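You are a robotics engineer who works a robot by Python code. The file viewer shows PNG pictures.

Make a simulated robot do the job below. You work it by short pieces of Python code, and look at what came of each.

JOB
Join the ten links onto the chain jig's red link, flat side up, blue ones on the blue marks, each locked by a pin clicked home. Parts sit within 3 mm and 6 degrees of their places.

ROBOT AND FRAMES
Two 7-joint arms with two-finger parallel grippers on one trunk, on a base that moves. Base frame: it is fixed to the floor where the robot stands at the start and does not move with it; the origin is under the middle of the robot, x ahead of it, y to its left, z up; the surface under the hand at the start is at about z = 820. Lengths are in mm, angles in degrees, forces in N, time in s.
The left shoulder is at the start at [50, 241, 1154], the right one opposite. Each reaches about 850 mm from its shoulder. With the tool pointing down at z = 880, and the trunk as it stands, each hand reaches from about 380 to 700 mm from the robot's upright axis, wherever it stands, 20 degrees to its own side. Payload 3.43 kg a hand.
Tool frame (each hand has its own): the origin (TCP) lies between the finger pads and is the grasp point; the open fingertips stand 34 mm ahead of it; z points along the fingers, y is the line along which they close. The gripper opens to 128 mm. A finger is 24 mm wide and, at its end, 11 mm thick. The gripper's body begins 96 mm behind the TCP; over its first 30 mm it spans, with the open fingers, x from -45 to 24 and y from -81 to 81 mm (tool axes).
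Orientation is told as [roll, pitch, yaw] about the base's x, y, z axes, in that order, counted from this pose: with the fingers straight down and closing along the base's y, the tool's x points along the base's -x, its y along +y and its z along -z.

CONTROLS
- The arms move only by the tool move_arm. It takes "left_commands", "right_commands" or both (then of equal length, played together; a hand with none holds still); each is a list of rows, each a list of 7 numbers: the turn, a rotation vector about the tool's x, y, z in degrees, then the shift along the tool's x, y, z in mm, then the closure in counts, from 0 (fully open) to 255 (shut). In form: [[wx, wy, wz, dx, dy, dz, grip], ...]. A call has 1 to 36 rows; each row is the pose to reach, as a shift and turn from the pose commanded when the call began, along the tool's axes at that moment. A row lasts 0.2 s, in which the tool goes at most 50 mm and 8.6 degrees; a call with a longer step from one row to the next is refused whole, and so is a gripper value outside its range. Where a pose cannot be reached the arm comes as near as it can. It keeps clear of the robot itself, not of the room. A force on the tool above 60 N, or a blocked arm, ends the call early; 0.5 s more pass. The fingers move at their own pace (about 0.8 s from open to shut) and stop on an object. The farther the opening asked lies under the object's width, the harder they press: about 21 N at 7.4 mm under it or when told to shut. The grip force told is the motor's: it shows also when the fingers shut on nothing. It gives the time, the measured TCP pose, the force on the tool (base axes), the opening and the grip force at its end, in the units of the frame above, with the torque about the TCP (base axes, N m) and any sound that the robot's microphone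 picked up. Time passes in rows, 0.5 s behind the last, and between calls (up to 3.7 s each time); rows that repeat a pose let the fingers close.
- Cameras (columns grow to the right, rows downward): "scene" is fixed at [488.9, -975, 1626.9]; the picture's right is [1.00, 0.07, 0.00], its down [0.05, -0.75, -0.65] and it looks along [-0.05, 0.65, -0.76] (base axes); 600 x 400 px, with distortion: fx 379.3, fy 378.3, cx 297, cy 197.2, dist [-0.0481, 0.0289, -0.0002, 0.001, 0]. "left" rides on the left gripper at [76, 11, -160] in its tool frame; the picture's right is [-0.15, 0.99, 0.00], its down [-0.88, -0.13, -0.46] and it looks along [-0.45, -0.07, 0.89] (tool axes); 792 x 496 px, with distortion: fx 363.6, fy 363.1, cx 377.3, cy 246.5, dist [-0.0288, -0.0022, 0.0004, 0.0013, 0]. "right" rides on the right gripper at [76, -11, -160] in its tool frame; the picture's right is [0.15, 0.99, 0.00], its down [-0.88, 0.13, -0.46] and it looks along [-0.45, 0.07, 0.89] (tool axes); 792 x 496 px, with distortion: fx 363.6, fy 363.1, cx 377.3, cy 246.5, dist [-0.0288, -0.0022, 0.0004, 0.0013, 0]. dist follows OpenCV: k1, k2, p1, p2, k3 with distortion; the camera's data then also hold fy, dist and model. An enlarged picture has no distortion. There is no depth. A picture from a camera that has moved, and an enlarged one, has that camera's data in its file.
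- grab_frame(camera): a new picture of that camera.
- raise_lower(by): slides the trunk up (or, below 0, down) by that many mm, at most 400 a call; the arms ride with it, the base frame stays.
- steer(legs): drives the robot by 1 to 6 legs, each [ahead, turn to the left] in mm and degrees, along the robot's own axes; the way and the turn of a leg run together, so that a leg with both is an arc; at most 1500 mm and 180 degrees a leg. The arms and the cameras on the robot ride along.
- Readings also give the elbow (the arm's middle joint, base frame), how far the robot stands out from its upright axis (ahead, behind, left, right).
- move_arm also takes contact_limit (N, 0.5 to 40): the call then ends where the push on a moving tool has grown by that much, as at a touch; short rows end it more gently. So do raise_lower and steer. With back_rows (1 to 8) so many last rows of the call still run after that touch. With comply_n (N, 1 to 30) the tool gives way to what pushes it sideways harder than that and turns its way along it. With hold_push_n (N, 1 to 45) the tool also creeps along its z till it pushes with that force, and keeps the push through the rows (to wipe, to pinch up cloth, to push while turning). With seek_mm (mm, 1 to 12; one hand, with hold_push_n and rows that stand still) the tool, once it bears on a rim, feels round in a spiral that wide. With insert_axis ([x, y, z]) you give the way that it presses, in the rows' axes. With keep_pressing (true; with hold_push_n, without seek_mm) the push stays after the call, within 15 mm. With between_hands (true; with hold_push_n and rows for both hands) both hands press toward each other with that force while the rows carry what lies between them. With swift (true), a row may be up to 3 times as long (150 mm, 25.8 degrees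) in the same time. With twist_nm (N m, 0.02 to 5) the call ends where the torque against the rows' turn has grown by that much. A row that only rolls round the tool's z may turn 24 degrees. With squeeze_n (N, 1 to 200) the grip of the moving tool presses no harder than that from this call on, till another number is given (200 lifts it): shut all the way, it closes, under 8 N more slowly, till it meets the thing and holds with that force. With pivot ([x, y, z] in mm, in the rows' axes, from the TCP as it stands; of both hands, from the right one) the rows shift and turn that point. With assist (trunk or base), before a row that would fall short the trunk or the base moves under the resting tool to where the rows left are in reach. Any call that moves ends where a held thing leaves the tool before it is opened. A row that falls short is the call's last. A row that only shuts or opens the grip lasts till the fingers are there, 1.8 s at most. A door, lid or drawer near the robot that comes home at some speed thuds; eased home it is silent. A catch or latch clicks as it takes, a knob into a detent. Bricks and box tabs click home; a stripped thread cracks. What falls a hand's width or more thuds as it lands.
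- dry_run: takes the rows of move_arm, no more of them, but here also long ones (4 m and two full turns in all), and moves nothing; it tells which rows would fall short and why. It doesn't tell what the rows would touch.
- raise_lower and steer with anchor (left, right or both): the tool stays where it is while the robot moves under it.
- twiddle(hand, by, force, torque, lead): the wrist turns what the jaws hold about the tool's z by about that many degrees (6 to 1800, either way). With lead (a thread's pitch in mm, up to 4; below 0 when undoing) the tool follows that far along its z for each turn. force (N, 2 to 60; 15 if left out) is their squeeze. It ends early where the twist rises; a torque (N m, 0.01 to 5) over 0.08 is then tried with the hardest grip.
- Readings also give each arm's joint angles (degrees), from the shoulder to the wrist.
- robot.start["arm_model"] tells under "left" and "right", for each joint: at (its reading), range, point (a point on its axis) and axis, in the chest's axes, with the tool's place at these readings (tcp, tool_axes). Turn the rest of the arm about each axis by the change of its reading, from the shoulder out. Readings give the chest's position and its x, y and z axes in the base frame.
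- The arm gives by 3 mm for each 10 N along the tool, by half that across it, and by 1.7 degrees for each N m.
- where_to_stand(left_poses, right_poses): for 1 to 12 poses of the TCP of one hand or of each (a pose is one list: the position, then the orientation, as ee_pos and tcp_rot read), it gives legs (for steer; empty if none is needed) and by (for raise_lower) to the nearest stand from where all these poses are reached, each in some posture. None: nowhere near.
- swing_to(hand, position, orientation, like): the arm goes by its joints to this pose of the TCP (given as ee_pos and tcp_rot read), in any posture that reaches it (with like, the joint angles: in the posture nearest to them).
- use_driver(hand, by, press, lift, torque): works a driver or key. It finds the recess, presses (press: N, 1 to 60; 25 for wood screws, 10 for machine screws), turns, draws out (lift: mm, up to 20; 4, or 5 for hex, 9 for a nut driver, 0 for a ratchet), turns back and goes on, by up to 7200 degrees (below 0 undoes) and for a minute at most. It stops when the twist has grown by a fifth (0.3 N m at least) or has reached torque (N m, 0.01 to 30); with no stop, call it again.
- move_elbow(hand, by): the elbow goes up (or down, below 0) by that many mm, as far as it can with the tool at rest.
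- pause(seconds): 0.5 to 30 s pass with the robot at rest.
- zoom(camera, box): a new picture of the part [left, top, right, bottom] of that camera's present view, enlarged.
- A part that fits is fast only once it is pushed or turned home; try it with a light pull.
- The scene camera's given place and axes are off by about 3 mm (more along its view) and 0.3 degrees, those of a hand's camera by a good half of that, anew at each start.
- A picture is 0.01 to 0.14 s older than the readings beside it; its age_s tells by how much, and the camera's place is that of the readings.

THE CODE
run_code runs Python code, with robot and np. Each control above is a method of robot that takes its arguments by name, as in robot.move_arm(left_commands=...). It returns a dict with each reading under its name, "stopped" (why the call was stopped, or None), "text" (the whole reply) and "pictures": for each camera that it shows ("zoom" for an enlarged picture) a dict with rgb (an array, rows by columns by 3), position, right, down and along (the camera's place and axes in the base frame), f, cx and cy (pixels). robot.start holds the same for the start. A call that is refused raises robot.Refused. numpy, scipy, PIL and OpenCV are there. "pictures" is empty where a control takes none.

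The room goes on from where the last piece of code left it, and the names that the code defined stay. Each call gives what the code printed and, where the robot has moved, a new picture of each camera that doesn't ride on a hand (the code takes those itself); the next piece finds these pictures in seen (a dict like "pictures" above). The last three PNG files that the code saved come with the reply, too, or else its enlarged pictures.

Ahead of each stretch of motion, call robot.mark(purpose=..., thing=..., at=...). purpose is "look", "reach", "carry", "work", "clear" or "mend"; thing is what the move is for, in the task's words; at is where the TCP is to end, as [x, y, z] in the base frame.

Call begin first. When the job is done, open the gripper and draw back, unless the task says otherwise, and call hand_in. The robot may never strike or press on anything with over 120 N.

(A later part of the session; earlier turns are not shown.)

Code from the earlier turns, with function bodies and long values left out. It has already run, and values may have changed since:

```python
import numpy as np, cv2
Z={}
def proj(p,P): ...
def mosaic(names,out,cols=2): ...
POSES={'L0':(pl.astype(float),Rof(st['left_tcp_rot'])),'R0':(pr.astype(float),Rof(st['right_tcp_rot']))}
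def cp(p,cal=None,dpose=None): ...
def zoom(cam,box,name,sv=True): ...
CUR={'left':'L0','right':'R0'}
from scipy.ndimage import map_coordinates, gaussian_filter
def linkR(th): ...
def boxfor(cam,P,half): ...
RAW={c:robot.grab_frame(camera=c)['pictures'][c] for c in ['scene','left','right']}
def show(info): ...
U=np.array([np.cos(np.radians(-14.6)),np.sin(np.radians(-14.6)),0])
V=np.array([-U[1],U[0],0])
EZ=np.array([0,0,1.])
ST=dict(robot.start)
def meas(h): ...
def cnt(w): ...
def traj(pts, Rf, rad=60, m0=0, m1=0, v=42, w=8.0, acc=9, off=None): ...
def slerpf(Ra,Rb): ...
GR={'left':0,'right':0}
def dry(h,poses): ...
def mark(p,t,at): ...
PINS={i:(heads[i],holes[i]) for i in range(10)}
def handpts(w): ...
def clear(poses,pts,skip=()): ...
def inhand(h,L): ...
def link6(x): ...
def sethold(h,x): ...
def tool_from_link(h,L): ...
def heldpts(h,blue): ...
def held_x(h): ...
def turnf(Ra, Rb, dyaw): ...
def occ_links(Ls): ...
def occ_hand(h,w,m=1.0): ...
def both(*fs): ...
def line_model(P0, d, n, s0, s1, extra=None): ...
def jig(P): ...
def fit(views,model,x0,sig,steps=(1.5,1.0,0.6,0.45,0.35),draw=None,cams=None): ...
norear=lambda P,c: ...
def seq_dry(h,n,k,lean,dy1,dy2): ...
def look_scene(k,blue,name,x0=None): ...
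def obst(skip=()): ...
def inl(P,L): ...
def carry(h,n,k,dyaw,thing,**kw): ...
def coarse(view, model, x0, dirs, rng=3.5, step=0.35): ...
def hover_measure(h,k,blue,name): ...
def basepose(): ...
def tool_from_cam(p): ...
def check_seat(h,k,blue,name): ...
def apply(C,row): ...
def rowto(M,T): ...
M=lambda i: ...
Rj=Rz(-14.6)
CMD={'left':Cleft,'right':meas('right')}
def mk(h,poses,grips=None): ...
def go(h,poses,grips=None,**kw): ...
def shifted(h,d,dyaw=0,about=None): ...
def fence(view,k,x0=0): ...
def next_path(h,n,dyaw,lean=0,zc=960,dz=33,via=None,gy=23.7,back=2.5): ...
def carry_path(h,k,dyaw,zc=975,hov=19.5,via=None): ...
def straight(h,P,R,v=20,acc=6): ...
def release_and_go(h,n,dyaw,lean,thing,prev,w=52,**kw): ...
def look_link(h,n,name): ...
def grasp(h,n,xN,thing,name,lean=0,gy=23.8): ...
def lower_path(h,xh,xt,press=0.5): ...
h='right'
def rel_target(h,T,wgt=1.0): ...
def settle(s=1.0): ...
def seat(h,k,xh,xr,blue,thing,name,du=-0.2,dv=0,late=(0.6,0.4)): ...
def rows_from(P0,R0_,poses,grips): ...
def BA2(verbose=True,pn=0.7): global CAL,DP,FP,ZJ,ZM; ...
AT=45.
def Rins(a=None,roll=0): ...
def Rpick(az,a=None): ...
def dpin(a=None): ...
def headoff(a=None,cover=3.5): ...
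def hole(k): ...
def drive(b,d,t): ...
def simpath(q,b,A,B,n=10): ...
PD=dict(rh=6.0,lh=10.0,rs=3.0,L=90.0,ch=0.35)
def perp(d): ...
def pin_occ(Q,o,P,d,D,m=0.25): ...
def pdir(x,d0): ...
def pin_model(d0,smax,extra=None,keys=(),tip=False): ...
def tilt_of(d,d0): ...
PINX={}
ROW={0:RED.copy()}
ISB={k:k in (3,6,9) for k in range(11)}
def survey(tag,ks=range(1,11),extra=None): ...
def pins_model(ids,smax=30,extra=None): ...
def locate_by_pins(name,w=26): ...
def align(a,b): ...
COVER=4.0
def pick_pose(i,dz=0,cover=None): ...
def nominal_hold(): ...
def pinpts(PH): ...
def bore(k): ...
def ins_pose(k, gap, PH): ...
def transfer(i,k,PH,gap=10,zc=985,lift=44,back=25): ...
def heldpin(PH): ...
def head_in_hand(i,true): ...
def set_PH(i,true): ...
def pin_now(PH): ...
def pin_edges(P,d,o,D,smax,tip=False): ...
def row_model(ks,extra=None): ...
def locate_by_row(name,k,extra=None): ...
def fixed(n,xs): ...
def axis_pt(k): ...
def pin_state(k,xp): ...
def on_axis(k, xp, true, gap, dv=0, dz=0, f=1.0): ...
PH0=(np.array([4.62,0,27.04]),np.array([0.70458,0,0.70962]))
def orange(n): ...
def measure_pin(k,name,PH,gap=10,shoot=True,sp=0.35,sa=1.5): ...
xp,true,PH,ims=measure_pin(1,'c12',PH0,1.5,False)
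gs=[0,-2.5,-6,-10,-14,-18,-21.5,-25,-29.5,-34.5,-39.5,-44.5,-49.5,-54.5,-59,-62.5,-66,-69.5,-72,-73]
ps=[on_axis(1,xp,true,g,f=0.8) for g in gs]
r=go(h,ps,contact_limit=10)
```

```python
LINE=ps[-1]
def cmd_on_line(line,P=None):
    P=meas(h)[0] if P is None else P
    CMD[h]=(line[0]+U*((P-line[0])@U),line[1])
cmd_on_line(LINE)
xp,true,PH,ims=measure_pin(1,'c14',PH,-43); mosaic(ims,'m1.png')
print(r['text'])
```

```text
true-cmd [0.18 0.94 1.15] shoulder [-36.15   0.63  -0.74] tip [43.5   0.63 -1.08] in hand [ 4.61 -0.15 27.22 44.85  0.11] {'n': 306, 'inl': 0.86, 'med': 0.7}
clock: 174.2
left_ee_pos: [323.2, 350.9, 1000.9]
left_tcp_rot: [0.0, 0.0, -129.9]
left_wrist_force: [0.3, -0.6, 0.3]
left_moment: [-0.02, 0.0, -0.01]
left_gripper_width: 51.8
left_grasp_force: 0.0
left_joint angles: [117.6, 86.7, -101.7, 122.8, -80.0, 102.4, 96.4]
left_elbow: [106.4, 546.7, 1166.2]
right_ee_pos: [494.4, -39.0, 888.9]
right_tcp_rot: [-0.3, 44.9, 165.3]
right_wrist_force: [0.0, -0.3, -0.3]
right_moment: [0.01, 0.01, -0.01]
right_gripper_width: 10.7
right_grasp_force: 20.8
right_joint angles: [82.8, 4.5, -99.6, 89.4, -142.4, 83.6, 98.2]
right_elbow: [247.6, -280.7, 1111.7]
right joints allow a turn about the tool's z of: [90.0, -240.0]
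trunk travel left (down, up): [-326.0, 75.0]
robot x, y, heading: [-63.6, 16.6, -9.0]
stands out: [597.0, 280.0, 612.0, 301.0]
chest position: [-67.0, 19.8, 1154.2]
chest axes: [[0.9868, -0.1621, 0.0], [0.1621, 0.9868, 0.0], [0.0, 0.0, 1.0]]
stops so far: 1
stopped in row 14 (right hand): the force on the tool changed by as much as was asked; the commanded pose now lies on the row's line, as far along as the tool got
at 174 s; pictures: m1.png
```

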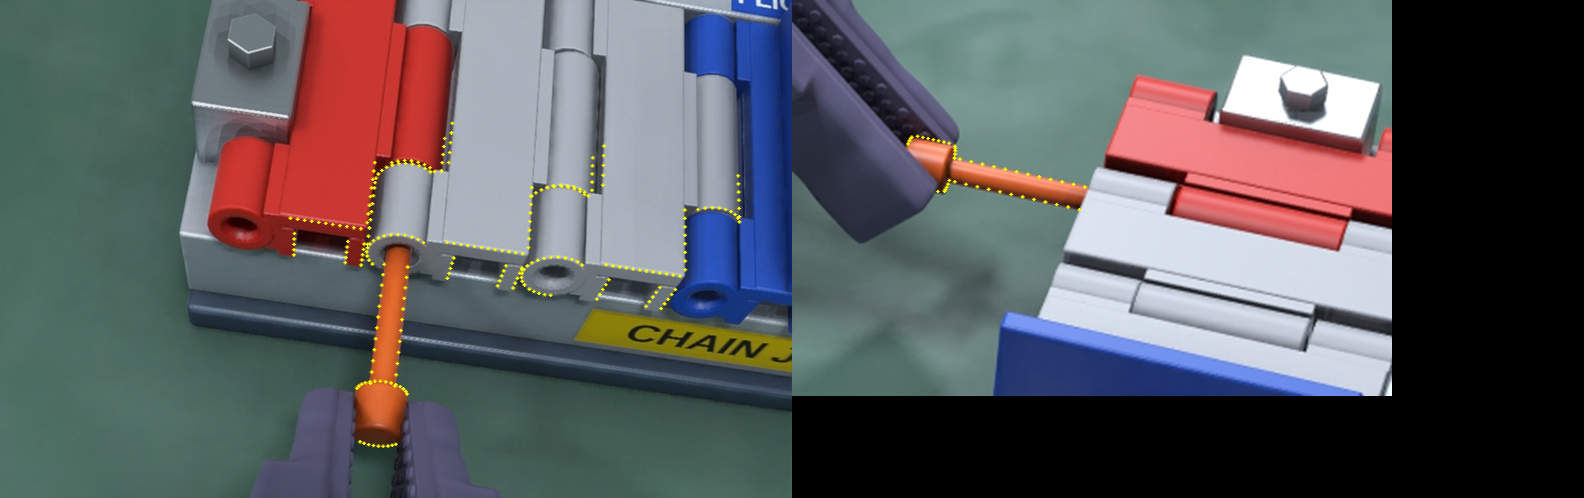

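```python
gs=[-44.5,-47,-50.5,-54,-57.5,-60.5,-63.5,-66.5,-69.5,-72,-73]
ps=[on_axis(1,xp,true,g,f=0.7) for g in gs]; LINE=ps[-1]
r=go(h,ps,contact_limit=16); print('F uvz',(Rj.T@np.array(r[h+'_wrist_force'])).round(1))
if r['stopped']: cmd_on_line(LINE)
g=-73+(meas(h)[0]-LINE[0])@-U
xp,true,PH,ims=measure_pin(1,'c15',PH,g); mosaic(ims,'m1.png')
```

```text
right t 176.8 pos [519.5, -45.2, 890.5] rot [-0.6, 44.9, 165.2] F [-8.0, 0.1, 0.1] M [0.01, 0.1, -0.1] w 10.7 g 21.6 q [82.9, 4.2, -99.0, 84.2, -141.8, 80.0, 94.8] stopped None ["right joints allow a turn about the tool's z of: [90.0, -250.0]", 'stops so far: 1']
   meas-target uvz [-3.6   0.99  2.03] [ 0.42  0.31 -0.01]
F uvz [-7.8 -1.9  0.1]
true-cmd [-4.75  1.25  1.61] shoulder [-11.66   0.77   0.03] tip [67.95  0.96 -2.53] in hand [ 4.74 -0.29 27.06 43.26  0.1 ] {'n': 257, 'inl': 0.71, 'med': 0.8}
at 177 s; pictures: scene, m1.png
```

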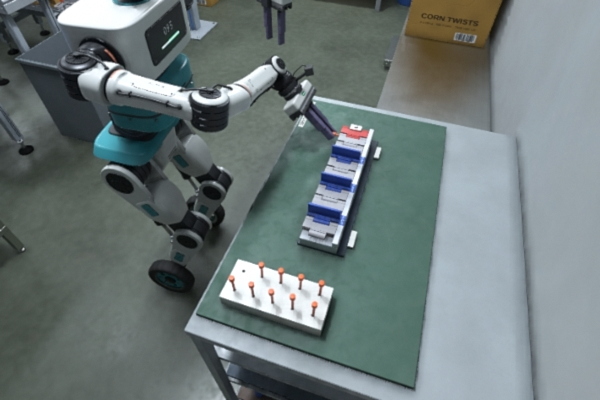

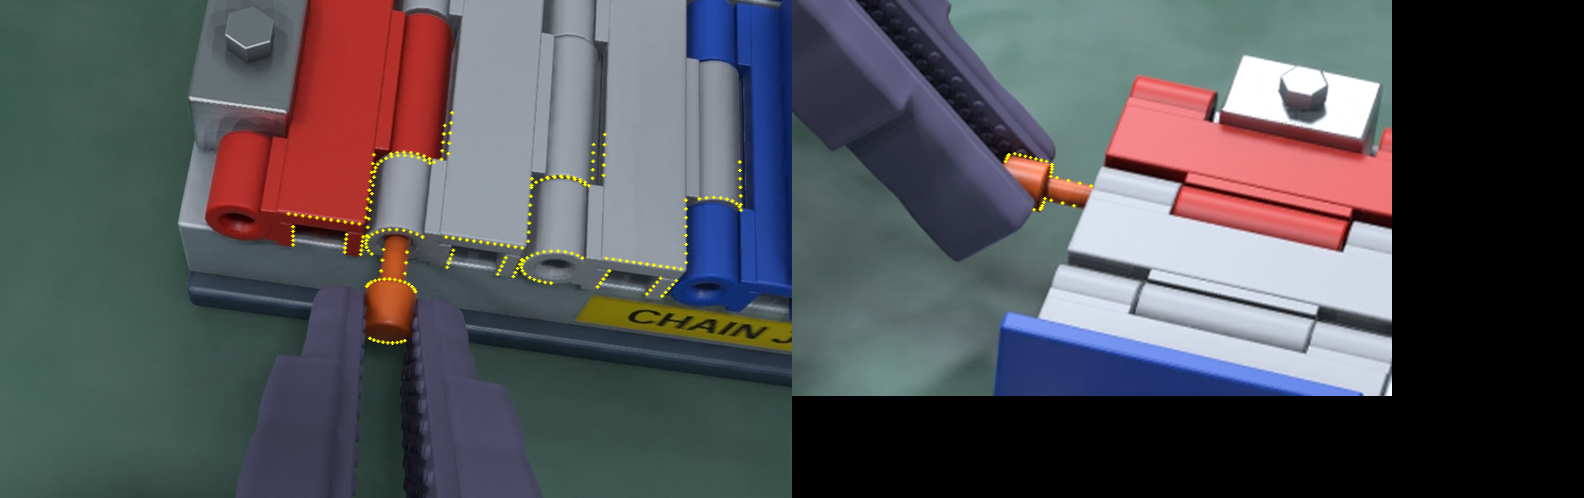

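```python
ps=[shifted(h,U*s-V*0.35*min(1,s/4)-EZ*0.5*s/14) for s in np.arange(2,14.1,2)]; LINE=ps[-1]
r=go(h,ps,contact_limit=18); print('F uvz',(Rj.T@np.array(r[h+'_wrist_force'])).round(1))
if r['stopped']: cmd_on_line(LINE)
zoom(h,boxfor(h,bore(1)-U*3,24),'c16a',False); zoom('scene',boxfor('scene',bore(1)+U*5,28),'c16b',False); mosaic(['c16a','c16b'],'m1.png')
```

```text
right t 178.5 pos [530.6, -49.3, 888.7] rot [-0.5, 44.9, 165.3] F [-9.8, 1.9, 0.0] M [-0.02, 0.13, -0.05] w 10.7 g 21.1 q [82.8, 3.9, -98.8, 81.5, -141.6, 78.1, 93.1] stopped None ["right joints allow a turn about the tool's z of: [90.0, -270.0]", 'heard: snap', 'stops so far: 1']
   meas-target uvz [-5.82  0.17  0.73] [0.35 0.31 0.02]
F uvz [-10.   -0.6   0. ]
at 179 s; pictures: scene, m1.png
```

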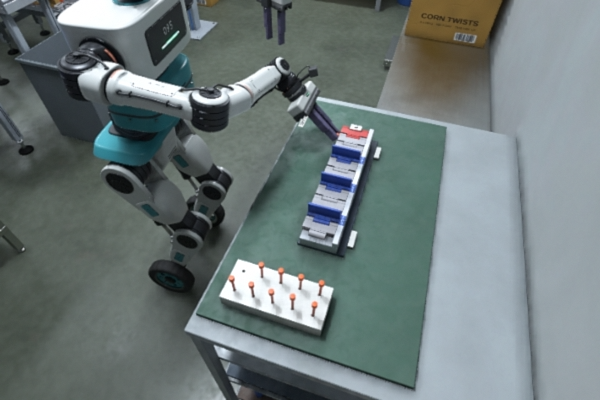

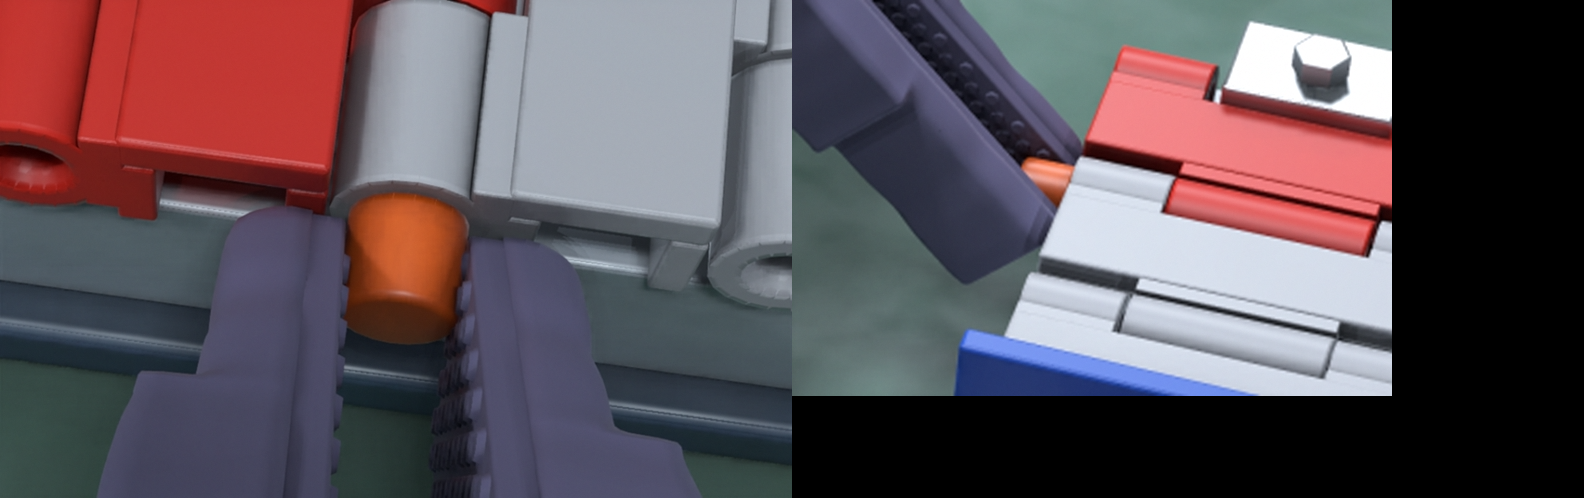

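```python
ps=[shifted(h,-U*s+EZ*0.3*min(1,s/5)) for s in (2,4,5.2,6.2,7,7.7,7.7)]; LINE=ps[-1]
mark('work','pin 1',ps[-1][0]); r=go(h,ps,contact_limit=16); print('F uvz',(Rj.T@np.array(r[h+'_wrist_force'])).round(1))
if r['stopped']: cmd_on_line(LINE)
zoom(h,boxfor(h,bore(1)-U*3,24),'c17a',False); zoom('scene',boxfor('scene',bore(1)+U*25,36),'c17b',False); mosaic(['c17a','c17b'],'m1.png')
```

```text
right t 180.1 pos [529.3, -49.5, 890.1] rot [-0.6, 45.5, 165.3] F [2.6, 0.6, 0.9] M [0.04, -0.03, 0.07] w 10.7 g 21.3 q [82.7, 4.3, -99.0, 82.6, -142.4, 78.5, 93.9] stopped None ["right joints allow a turn about the tool's z of: [90.0, -260.0]", 'stops so far: 1']
   meas-target uvz [ 0.67 -0.35  1.83] [ 0.42 -0.29  0.1 ]
F uvz [2.4 1.2 0.9]
at 180 s; pictures: scene, m1.png
```

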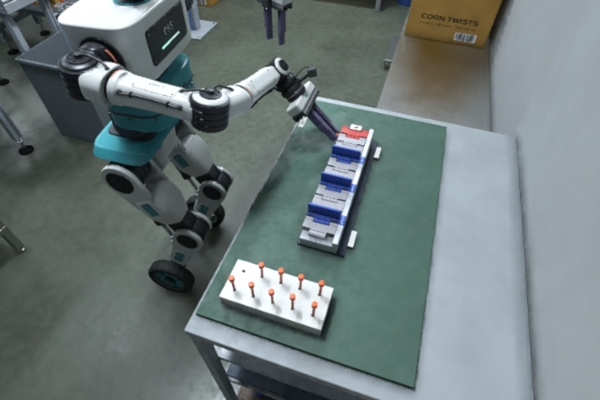

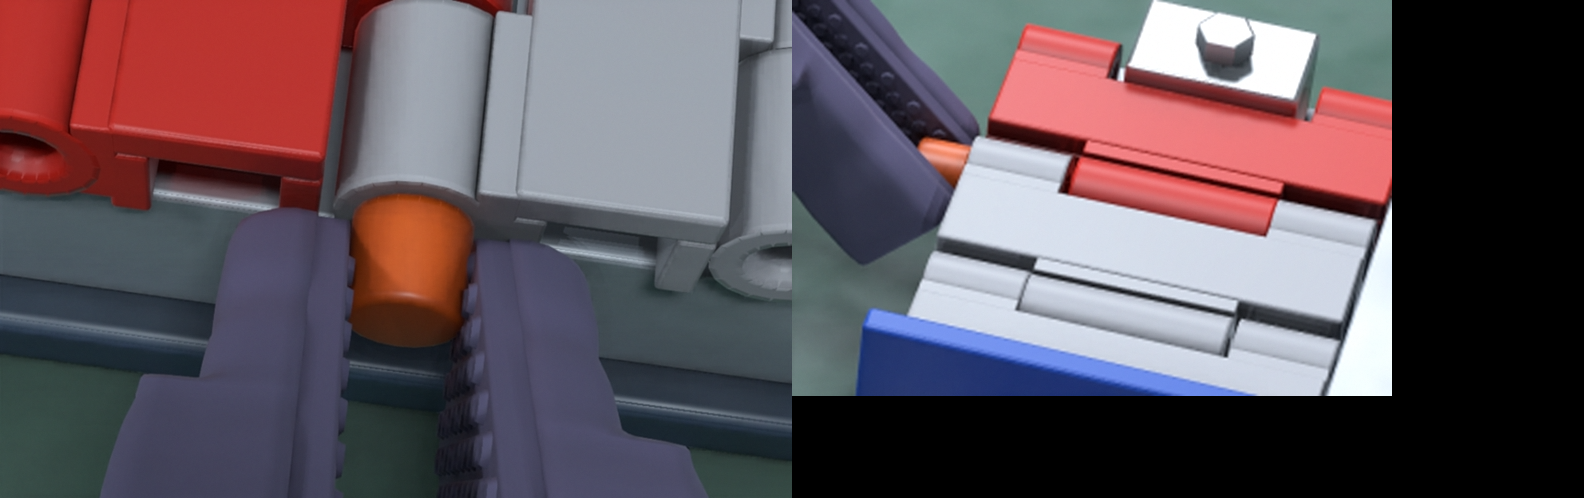

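```python
DONE=[1]
_ob2=obst
def obst(skip=()):
    return _ob2(skip)+[('head%d'%k,bore(k),Rj,np.array([-11.,-6,-6]),np.array([0.,6,6])) for k in DONE]
COR=np.array([11.8,0,34.])
def to_pin(i,dz=20,zc=968):
    P0,Ra=CMD[h]; Pt,Rt=pick_pose(i,dz); C0=P0+Ra@COR; C1=Pt+Rt@COR
    a=C0-U*55+EZ*55; b=C1.copy(); b[2]=zc
    if (C1-a)@U>60:
        m=a+(b-a)*0.5; m-=U*((m-a)@U)*0.6; m[2]=zc; pts=[C0,a,m,b,C1]; rad=[(55,70),90,(70,20)]
    else: pts=[C0,a,b,C1]; rad=[(55,70),(70,20)]
    return traj(pts,slerpf(Ra,Rt),rad=rad,m0=20,m1=14,off=COR,acc=7.5)
def pins_box():
    c=cp(dict(RAW[h],cam=h,pose=CUR[h])); uv=proj(c,np.array([PINX[i][:3]-EZ*s for i in PINS for s in (-3,32)])); ok=(uv[:,0]>130)&(uv[:,0]<680)
    uv=uv[ok]; lo=uv.min(0)-25; hi=uv.max(0)+25; ce=(lo+hi)/2; hw=max((hi-lo)[0]/2,(hi-lo)[1]/2*1.6,90); return [ce[0]-hw,max(0,ce[1]-hw/1.6),ce[0]+hw,ce[1]+hw/1.6]
def leave_and_go(k,i,name):
    ps=to_pin(i); print(len(ps),clear(ps,handpts(26))); t=dry(h,ps)
    if 'short' in t or len(ps)>36: print(t); return None
    mark('clear','pin %d'%k,CMD[h][0]+np.array(-U*30+EZ*30)); go(h,[CMD[h]],[cnt(26)])
    mark('reach','pin %d'%(k+1),pick_pose(i)[0]); go(h,ps)
    zoom(h,pins_box(),name,False); return locate_by_pins(name)
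res_=leave_and_go(1,1,'c18')
if res_:
    true,ims=res_; i2=survey('r1',[1,2,3]); mosaic(ims+i2,'m1.png')
```

```text
26 5top 8head1 24head1 47head1 60B2 56B2 60B2 65B2 61B1 54B1 54B1 60B1 69B1 65B3 59B3 54B3 55B3 62B3 77B3 92E 69pin1 49pin1 38pin1 26pin1 15pin1 11pin1
right t 180.9 pos [527.9, -49.2, 890.1] rot [-0.6, 45.5, 165.3] F [0.2, 0.3, 0.6] M [0.0, 0.01, 0.02] w 25.7 g 0.1 q [82.7, 4.4, -99.0, 82.9, -142.4, 78.7, 94.0] stopped None ["right joints allow a turn about the tool's z of: [90.0, -260.0]", 'stops so far: 1']
   meas-target uvz [-0.76 -0.41  1.83] [ 0.42 -0.29  0.1 ]
right t 186.5 pos [385.2, -544.0, 966.4] rot [-1.5, -44.7, -73.8] F [-0.7, -0.3, 0.0] M [0.02, 0.02, 0.0] w 25.7 g 0.1 q [111.0, 56.2, -122.0, 98.2, -123.4, 88.5, -70.8] stopped None ["right joints allow a turn about the tool's z of: [250.0, -100.0]", 'stops so far: 1']
   meas-target uvz [ 0.56 -3.67  1.17] [ 0.22  0.1  -0.26]
hand true-meas [-0.43  2.19 -0.45] true-cmd [ 0.13 -1.48  0.72] {'n': 387, 'inl': 0.94, 'med': 0.5}
1 [-0.22 -0.65  0.  ] 0.12 {'n': 121, 'inl': 0.91, 'med': 0.54}
2 [ 0.18 -0.08  0.  ] 0.01 {'n': 85, 'inl': 0.92, 'med': 0.42}
3 [-0.14  0.41  0.  ] 0.08 {'n': 133, 'inl': 0.88, 'med': 0.6}
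at 186 s; pictures: scene, m1.png
```

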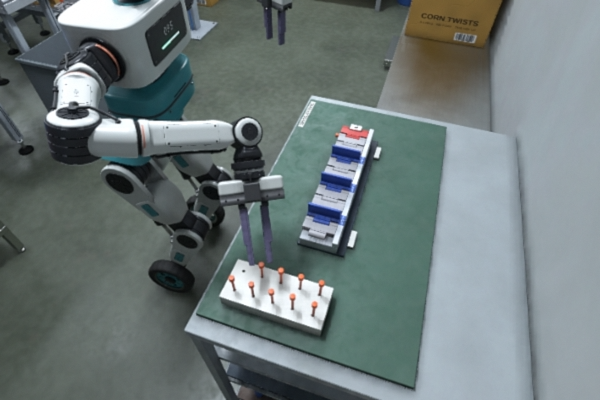

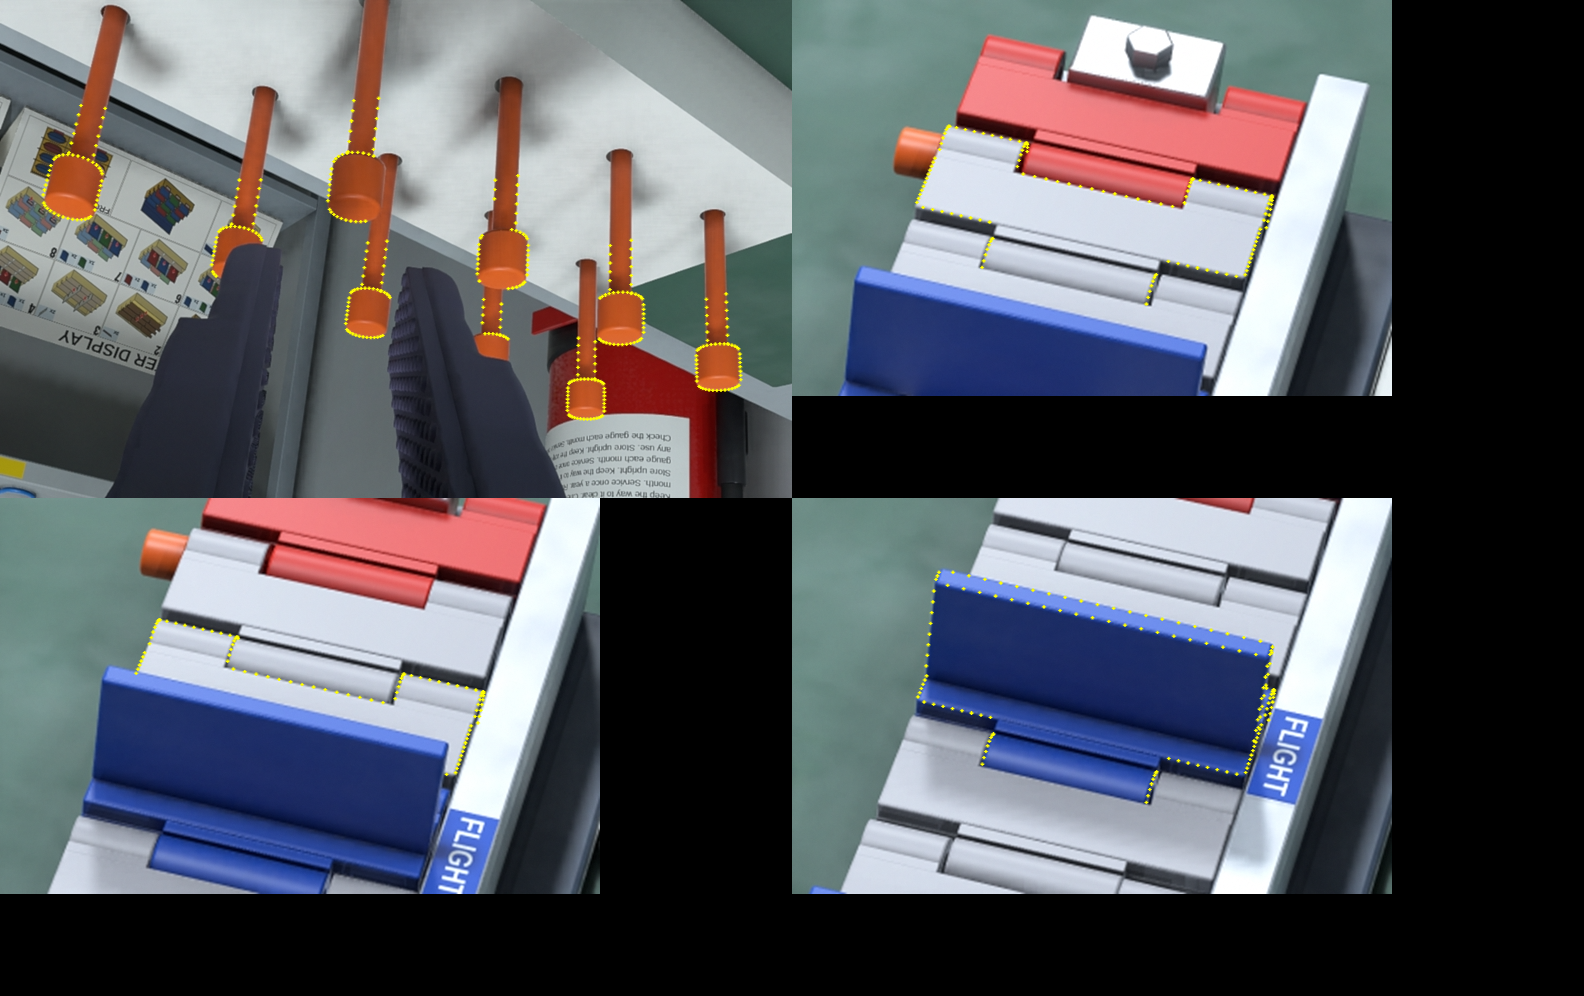

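```python
def locate_by_pins(name,w=26):
    ids=sorted(PINS); m=pins_model(ids,extra=occ_hand(h,w)); c=cp(name); P,R=meas(h)
    x0=coarse(name,m,0.5*(P-CMD[h][0]),(c['right'],c['down']),2.8,0.4)
    x,info=fit([name],m,x0,(1.,1.,1.),steps=(.9,.6,.45,.3),draw=True)
    true=P-x; print('hand true-meas',(Rj.T@-x).round(2),'true-cmd',(Rj.T@(true-CMD[h][0])).round(2),show(info))
    return true,info['ims']
true,ims=locate_by_pins('c18')
def down_to_pin(i,true,name,f=0.6):
    T=pick_pose(i); T=(T[0]-(true-CMD[h][0])*f,T[1]); ps=straight(h,*T,v=12,acc=4); go(h,ps)
    zoom(h,pins_box(),name,False); true,ims=locate_by_pins(name); e=head_in_hand(i,true); print('corner (along, off axis, sideways)',e); return true,e,ims
true,e,ims=down_to_pin(1,true,'c19'); mosaic(ims,'m1.png',1)
```

```text
hand true-meas [-0.73  2.55 -0.18] true-cmd [-0.17 -1.12  1.  ] {'n': 386, 'inl': 0.98, 'med': 0.42}
right t 187.7 pos [385.9, -541.1, 944.7] rot [-1.4, -44.8, -73.9] F [0.1, 0.5, -0.5] M [-0.02, 0.0, -0.03] w 25.7 g 0.0 q [108.5, 55.7, -122.6, 97.9, -124.8, 86.9, -68.6] stopped None ["right joints allow a turn about the tool's z of: [250.0, -110.0]", 'stops so far: 1']
   meas-target uvz [ 0.74 -1.18  0.07] [ 0.17 -0.02 -0.29]
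hand true-meas [-0.95  0.84  0.31] true-cmd [-0.21 -0.35  0.38] {'n': 292, 'inl': 0.98, 'med': 0.52}
corner (along, off axis, sideways) [4.26 0.41 0.05]
at 188 s; pictures: scene, m1.png
```

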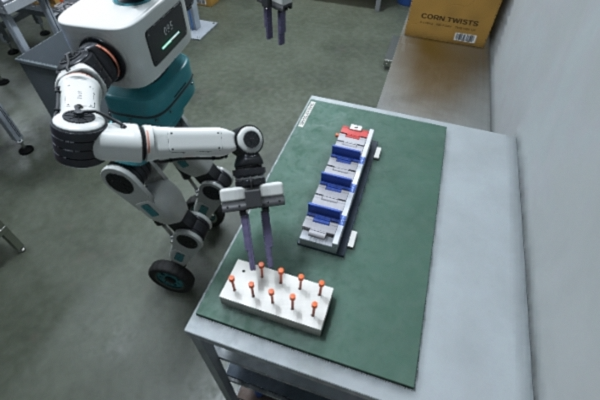

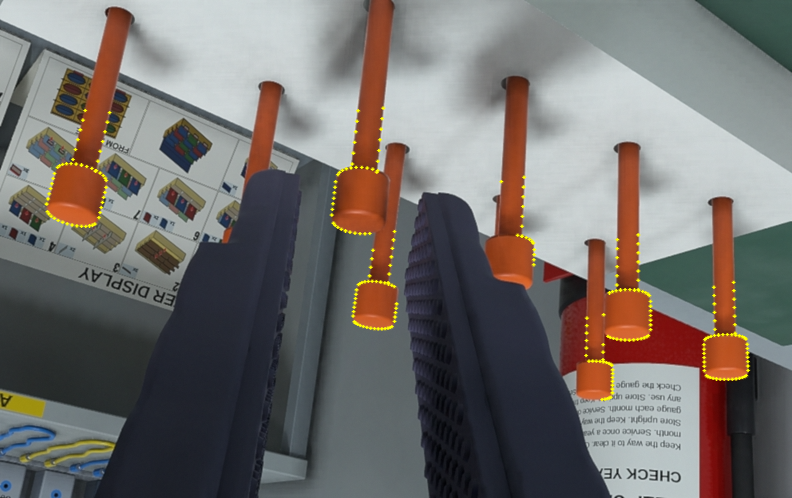

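```python
EB=-U*0.7+V*0.0+EZ*1.6
def axis_pt(k):
    b=bore(k); L=ROW[k-1]; c=L[:3]+linkR(L[3])@[0,19.05,-7.6]; return b+V*((c-b)@V)*0.75
def ins_pose(k,gap,PH):
    p,d=PH; R=Rins(); R=align(R@d,U)@R; back=axis_pt(k)-U*(gap+PD['L']); return back-R@p-EB,R
def take_pin(i,k,true,name,gap=7,**kw):
    PH=set_PH(i,true); keep=PINS.pop(i); ps=transfer(i,k,PH,gap=gap,**kw); print(len(ps),clear(ps,heldpin(PH))); t=dry(h,ps)
    if 'short' in t or len(ps)>36: PINS[i]=keep; print(t); return None
    r=go(h,[CMD[h]],[255])
    if not 9.5<r[h+'_gripper_width']<12.5: PINS[i]=keep; return None
    mark('carry','pin %d'%k,ins_pose(k,-79,PH)[0]); go(h,ps)
    return measure_pin(k,name,PH,gap)
res_=take_pin(1,2,true,'c20')
if res_: xp,true,PH,ims=res_; mosaic(ims,'m1.png')
```

```text
27 0rack 0rack 0rack 17rack 27rack 53mat 50mat 45E 42B3 38B3 36F 33F 31D 27B1 22B1 28B1 35B 38B 39B2 26B2 24B2 36B2 41C 29C 21C 11C 6C
right t 188.4 pos [385.5, -541.0, 944.5] rot [-1.3, -44.8, -73.4] F [-0.7, -0.2, 0.5] M [0.01, -0.02, -0.03] w 10.9 g 20.7 q [108.5, 56.0, -122.6, 98.3, -125.1, 86.7, -68.8] stopped None ["right joints allow a turn about the tool's z of: [250.0, -110.0]", 'stops so far: 1']
   meas-target uvz [ 0.33 -1.19 -0.13] [ 0.21 -0.08  0.28]
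right t 194.3 pos [436.7, -62.3, 890.2] rot [-0.3, 44.9, 165.3] F [0.2, 1.2, -0.7] M [0.01, -0.03, -0.01] w 10.9 g 21.3 q [84.5, 10.8, -102.4, 105.6, -142.9, 89.6, 106.2] stopped None ["right joints allow a turn about the tool's z of: [80.0, -210.0]", 'stops so far: 1']
   meas-target uvz [-0.49  1.26  1.9 ] [0.21 0.25 0.11]
true-cmd [-0.49  1.06  1.51] shoulder [-86.55   1.35  -0.54] tip [-6.91  2.17 -1.52] in hand [ 4.44 -0.07 27.5  44.39 -0.48] {'n': 439, 'inl': 0.85, 'med': 0.58}
at 194 s; pictures: scene, m1.png
```

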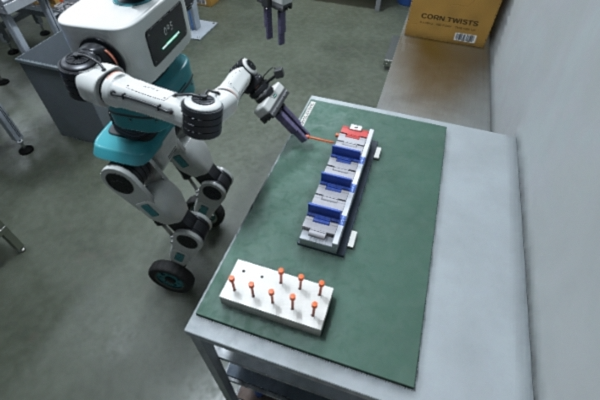

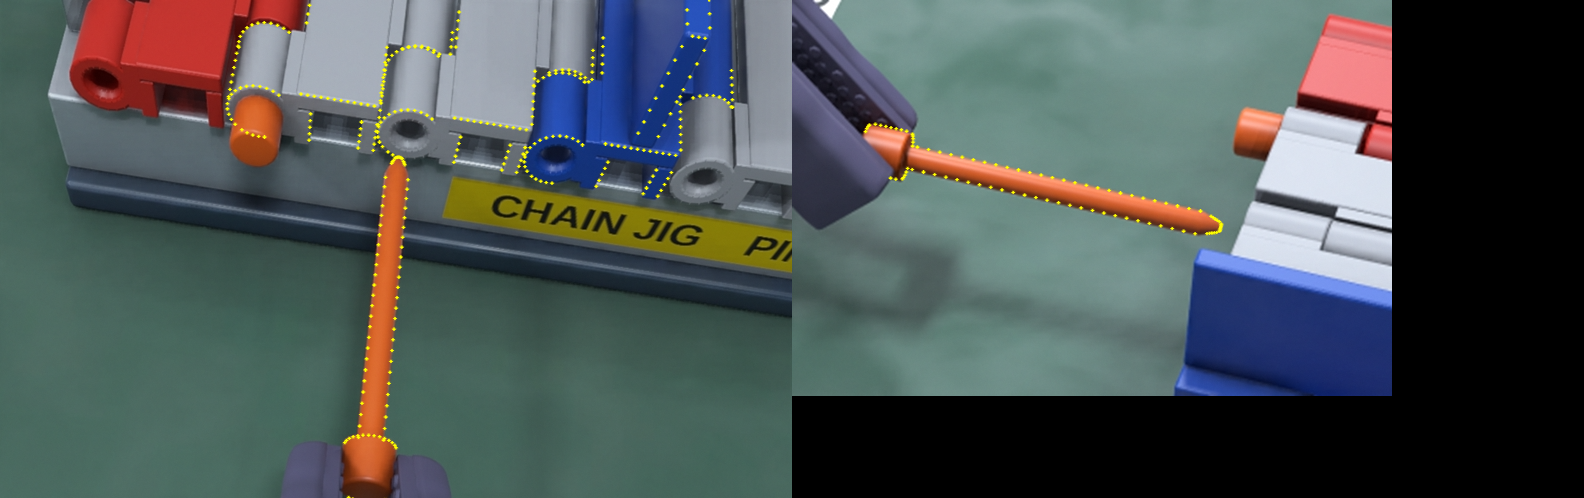

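```python
def push_home(k,xp,true,name,dv=0,dz=0,f=1.0,limit=20,over=6.3):
    g0=-pin_state(k,xp)[1][0]; seat_g=-79.65-(0.5-jig(ROW[k])[0]); end=seat_g-over
    gs=[(g0-(g0-1)*a,b) for a,b in ((.15,.4),(.5,.85),(1,1))]+[(g,1) for g in [-2,-6,-10.5,-15.5,-20,-24,-28.5,-33.5,-38.5,-43.5,-48.5,-53.5,-58,-62,-66,-70,-74,-77.5,-80.5]]+[(end+3.2,1),(end+1.2,1),(end,1)]
    ps=[on_axis(k,xp,true,g,dv=dv,dz=dz-0.5*np.clip((-g-62)/12,0,1),f=f*b) for g,b in gs]
    mark('work','pin %d'%k,ps[-1][0]-U*over); r=go(h,ps,contact_limit=limit); print('F uvz',(Rj.T@np.array(r[h+'_wrist_force'])).round(1))
    if r['stopped']: cmd_on_line(ps[-1])
    return r,look_head(k,name)
def look_head(k,name):
    zoom(h,boxfor(h,bore(k)-U*3,26),name+'a',False); zoom('scene',boxfor('scene',bore(k)+U*20,36),name+'b',False); return [Z[name+'a']['rgb'],Z[name+'b']['rgb']]
r,ims=push_home(2,xp,true,'c21',f=0.9); mosaic(ims,'m1.png')
```

```text
right t 199.6 pos [521.8, -85.7, 890.1] rot [-0.4, 45.6, 164.6] F [-11.3, 2.2, 0.1] M [0.06, 0.12, -0.05] w 10.9 g 20.9 q [84.4, 10.3, -100.9, 88.6, -142.0, 78.1, 95.5] stopped None ["right joints allow a turn about the tool's z of: [90.0, -290.0]", 'heard: snap', 'stops so far: 1']
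   meas-target uvz [-5.23  0.97  2.13] [0.28 0.18 0.02]
F uvz [-11.5  -0.7   0.1]
at 200 s; pictures: scene, m1.png
```

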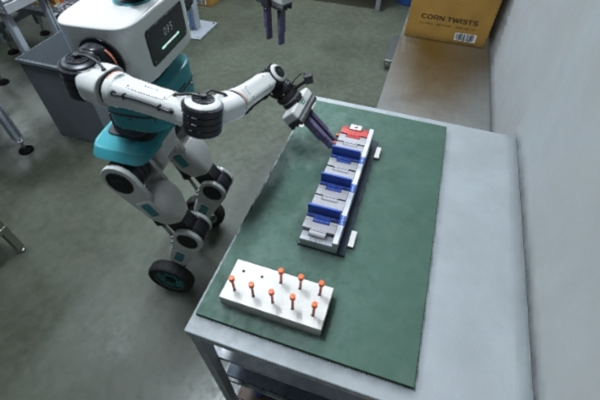

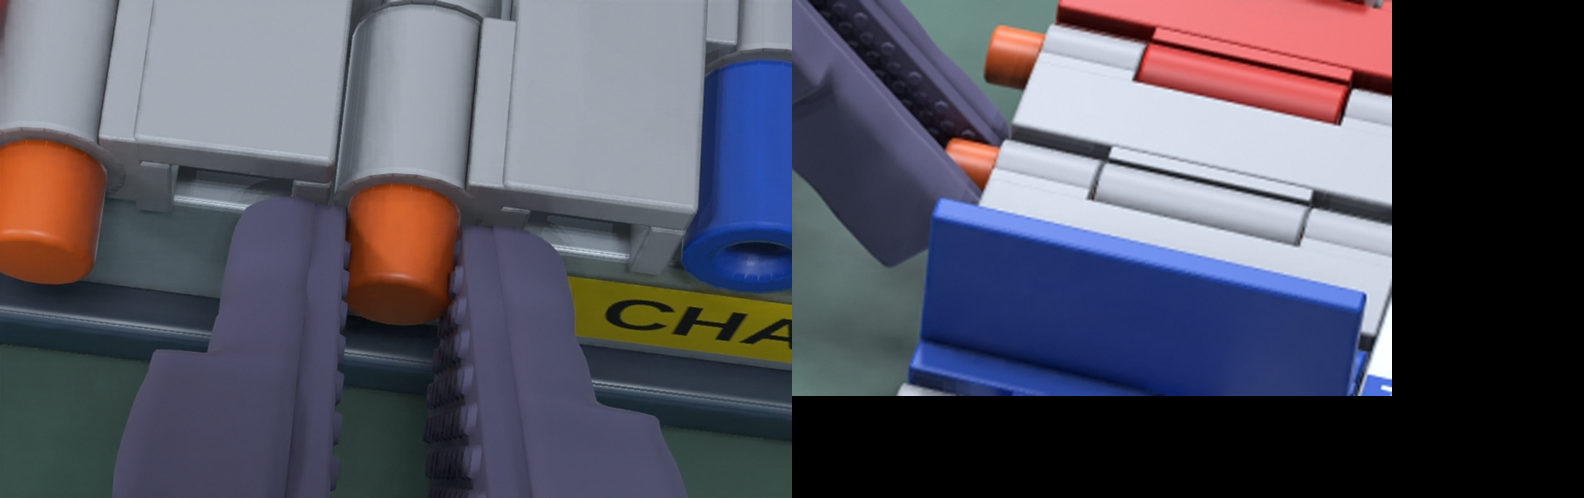

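```python
def leave_and_go(k,i,name,ease=None):
    DONE.append(k) if k not in DONE else None
    F=-(np.array(ST[h+'_wrist_force'])@U); ease=0.47*F if ease is None else ease
    T1=shifted(h,-U*ease*0.6); T=shifted(h,-U*ease+EZ*0.3); sv=CMD[h]; CMD[h]=T; ps=to_pin(i); CMD[h]=sv
    print(len(ps),clear(ps,handpts(26))); t=dry(h,ps)
    if 'short' in t or len(ps)>36: print(t); return None
    mark('clear','pin %d'%k,CMD[h][0]+np.array(-U*30+EZ*30)); go(h,[T1,T,T,T],[255,255,255,cnt(26)])
    mark('reach','pin %d'%(k+1),pick_pose(i)[0]); go(h,ps)
    zoom(h,pins_box(),name,False); return locate_by_pins(name)
res_=leave_and_go(2,2,'c22')
if res_:
    true,ims=res_; i2=survey('r2',[1,2,3,4,5]); true,e,ims=down_to_pin(2,true,'c23'); mosaic(ims+i2[1:4],'m1.png')
```

```text
26 2top 6head2 22head2 42B2 48B2 51B2 55B2 49B1 44B1 44B1 48B1 55B1 53B3 49B3 45B3 44B3 50B3 63B3 80B3 86E 69pin2 50pin2 38pin2 26pin2 15pin2 11pin2
right t 200.7 pos [520.1, -87.2, 889.6] rot [-0.6, 45.8, 164.6] F [0.0, -0.2, -0.2] M [0.03, 0.01, 0.02] w 25.9 g 0.0 q [84.3, 10.8, -100.9, 89.3, -142.4, 78.1, 95.8] stopped None ["right joints allow a turn about the tool's z of: [90.0, -290.0]", 'stops so far: 1']
   meas-target uvz [-1.1  -0.91  1.33] [ 0.42 -0.02  0.16]
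right t 206.2 pos [427.6, -551.8, 964.5] rot [-1.6, -45.0, -73.2] F [-0.4, 0.2, 0.4] M [0.0, 0.0, -0.02] w 25.9 g 0.1 q [110.9, 48.6, -125.3, 86.5, -119.5, 82.6, -73.8] stopped None ["right joints allow a turn about the tool's z of: [260.0, -100.0]", 'stops so far: 1']
   meas-target uvz [-1.48 -0.91 -0.69] [ 0.09 -0.07  0.27]
hand true-meas [-0.52  0.83  0.18] true-cmd [-2.   -0.07 -0.51] {'n': 319, 'inl': 0.98, 'med': 0.42}
1 [-0.18  0.15  0.  ] 0.04 {'n': 83, 'inl': 0.86, 'med': 0.63}
2 [0.58 0.19 0.  ] -0.01 {'n': 85, 'inl': 0.92, 'med': 0.49}
3 [ 0.16 -0.55  0.  ] 0.38 {'n': 131, 'inl': 0.93, 'med': 0.62}
4 [0.43 0.21 0.  ] 0.25 {'n': 120, 'inl': 0.93, 'med': 0.34}
5 [ 0.17 -0.1   0.  ] 0.1 {'n': 91, 'inl': 0.95, 'med': 0.29}
right t 207.5 pos [429.2, -551.7, 946.4] rot [-1.6, -45.0, -73.2] F [-0.4, 0.1, 0.4] M [0.02, -0.01, 0.03] w 25.9 g 0.1 q [108.5, 47.9, -125.6, 85.5, -120.5, 80.9, -72.3] stopped None ["right joints allow a turn about the tool's z of: [260.0, -100.0]", 'stops so far: 1']
   meas-target uvz [-0.79 -0.22  0.9 ] [ 0.09 -0.07  0.27]
hand true-meas [ 0.46  1.28 -0.72] true-cmd [-0.34  1.05  0.18] {'n': 278, 'inl': 0.98, 'med': 0.36}
corner (along, off axis, sideways) [3.5  0.53 1.42]
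at 208 s; pictures: scene, m1.png
```

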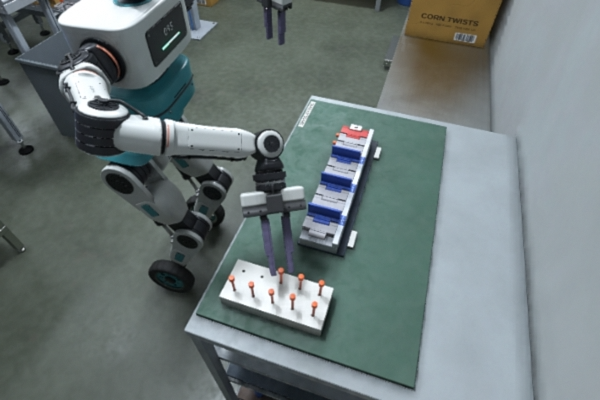

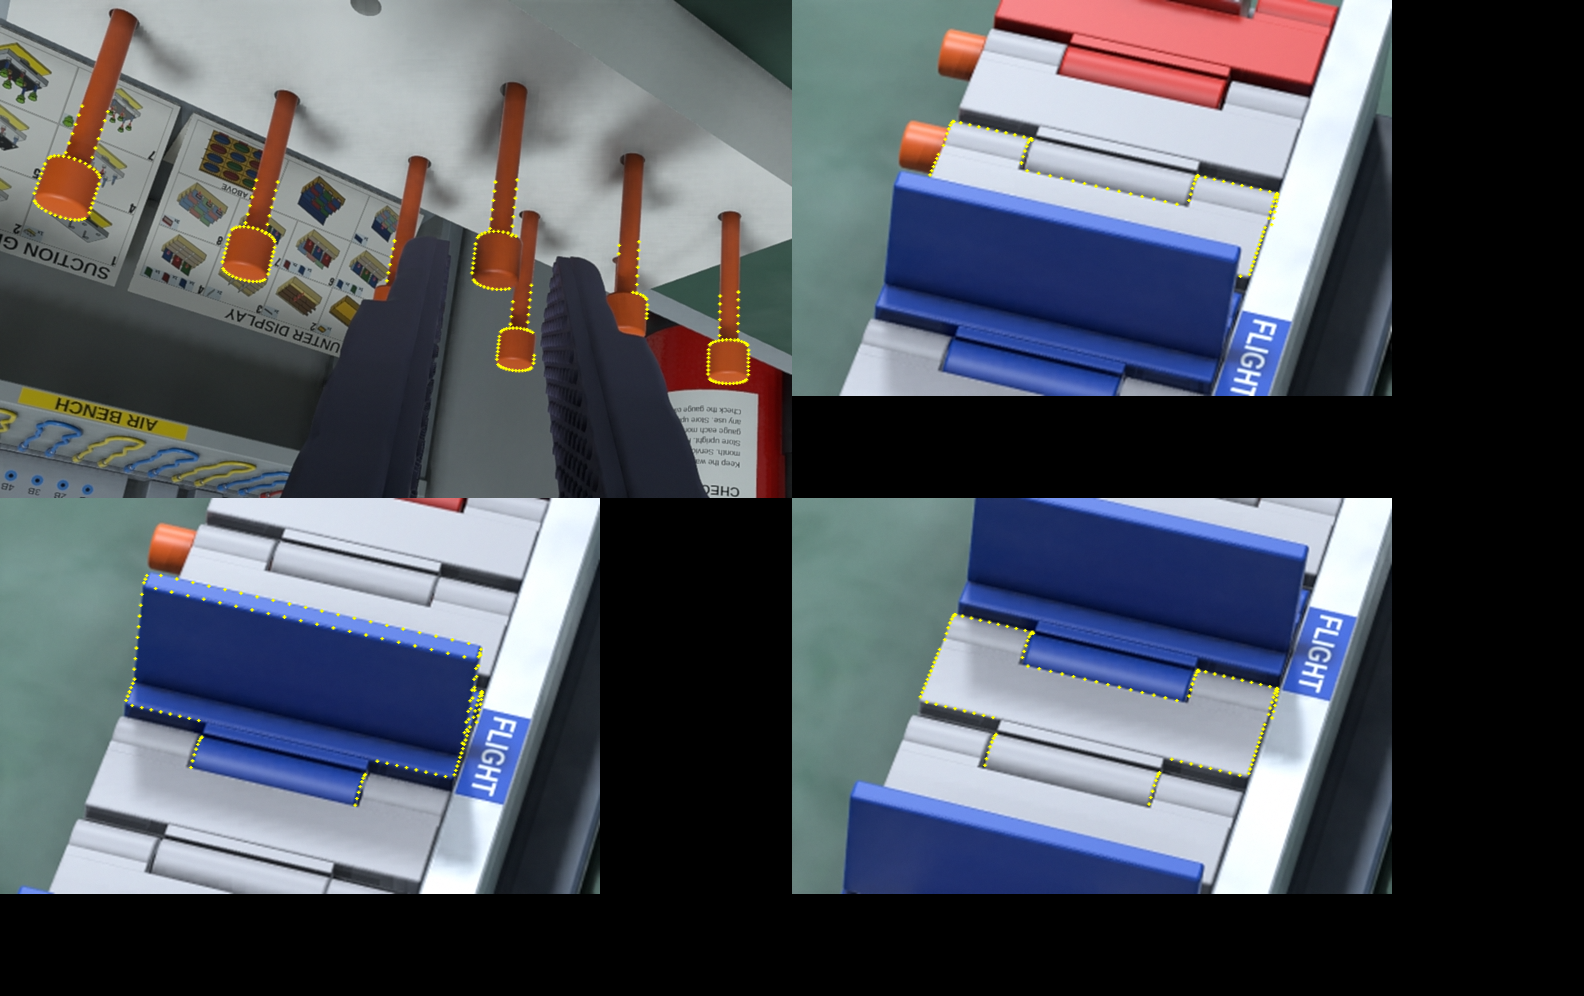

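```python
def down_to_pin(i,true,name,f=0.15):
    T=pick_pose(i); T=(T[0]-(true-CMD[h][0])*f-(-U*0.15+V*0.3),T[1]); ps=straight(h,*T,v=12,acc=4); go(h,ps)
    zoom(h,pins_box(),name,False); true,ims=locate_by_pins(name); e=head_in_hand(i,true); print('corner (along, off axis, sideways)',e); return true,e,ims
def take_pin(i,k,true,name,gap=7,**kw):
    e=head_in_hand(i,true); R=CMD[h][1]; n=np.array([np.cos(np.radians(AT)),0,-np.sin(np.radians(AT))]); err=e-[COVER,0,0]
    d=-(R@(err[0]*dpin()+err[1]*n+err[2]*np.array([0,1,0])))*0.9 if np.abs(err).max()>0.6 else np.zeros(3)
    T=shifted(h,d); sv=CMD[h]; CMD[h]=T
    PH=set_PH(i,true+d); keep=PINS.pop(i); ps=transfer(i,k,PH,gap=gap,**kw); CMD[h]=sv; print(len(ps),clear(ps,heldpin(PH))); t=dry(h,ps)
    if 'short' in t or len(ps)>36: PINS[i]=keep; print(t); return None
    r=go(h,[T,T],[GR[h],255]) if d.any() else go(h,[T],[255])
    if not 9.5<r[h+'_gripper_width']<12.5: PINS[i]=keep; return None
    mark('carry','pin %d'%k,ins_pose(k,-79,PH)[0]); go(h,ps)
    return measure_pin(k,name,PH,gap,sp=0.45)
res_=take_pin(2,3,true,'c24',back=35)
if res_: xp,true,PH,ims=res_; mosaic(ims,'m1.png')
```

```text
27 0rack 0rack 0rack 17rack 25rack 51bed 25bed 16E 16E 15B3 15B3 16F 17F 20D 13B1 10B1 20B1 35B1 40B 44B2 34B2 34B2 40B2 33B2 21B2 10B2 6B2
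right t 208.4 pos [428.4, -551.6, 944.5] rot [-1.6, -45.0, -73.2] F [0.0, -0.1, 0.6] M [0.0, 0.0, 0.01] w 10.6 g 21.1 q [108.6, 48.2, -125.7, 85.8, -120.6, 80.9, -72.3] stopped None ["right joints allow a turn about the tool's z of: [260.0, -100.0]", 'stops so far: 1']
   meas-target uvz [-0.72  0.73 -0.58] [ 0.09 -0.07  0.27]
right t 214.2 pos [427.4, -99.7, 890.1] rot [-0.3, 45.3, 165.1] F [0.4, -1.0, -0.3] M [-0.01, 0.0, -0.01] w 10.6 g 20.4 q [85.9, 17.3, -104.8, 111.6, -144.0, 88.3, 107.6] stopped None ["right joints allow a turn about the tool's z of: [90.0, -210.0]", 'stops so far: 1']
   meas-target uvz [0.37 0.38 2.09] [ 0.21 -0.26 -0.09]
true-cmd [-0.35  0.89  1.75] shoulder [-85.97   1.03   0.41] tip [-6.32  1.01  0.25] in hand [ 5.38 -0.13 27.41 44.59 -0.07] {'n': 445, 'inl': 0.88, 'med': 0.56}
at 214 s; pictures: scene, m1.png
```

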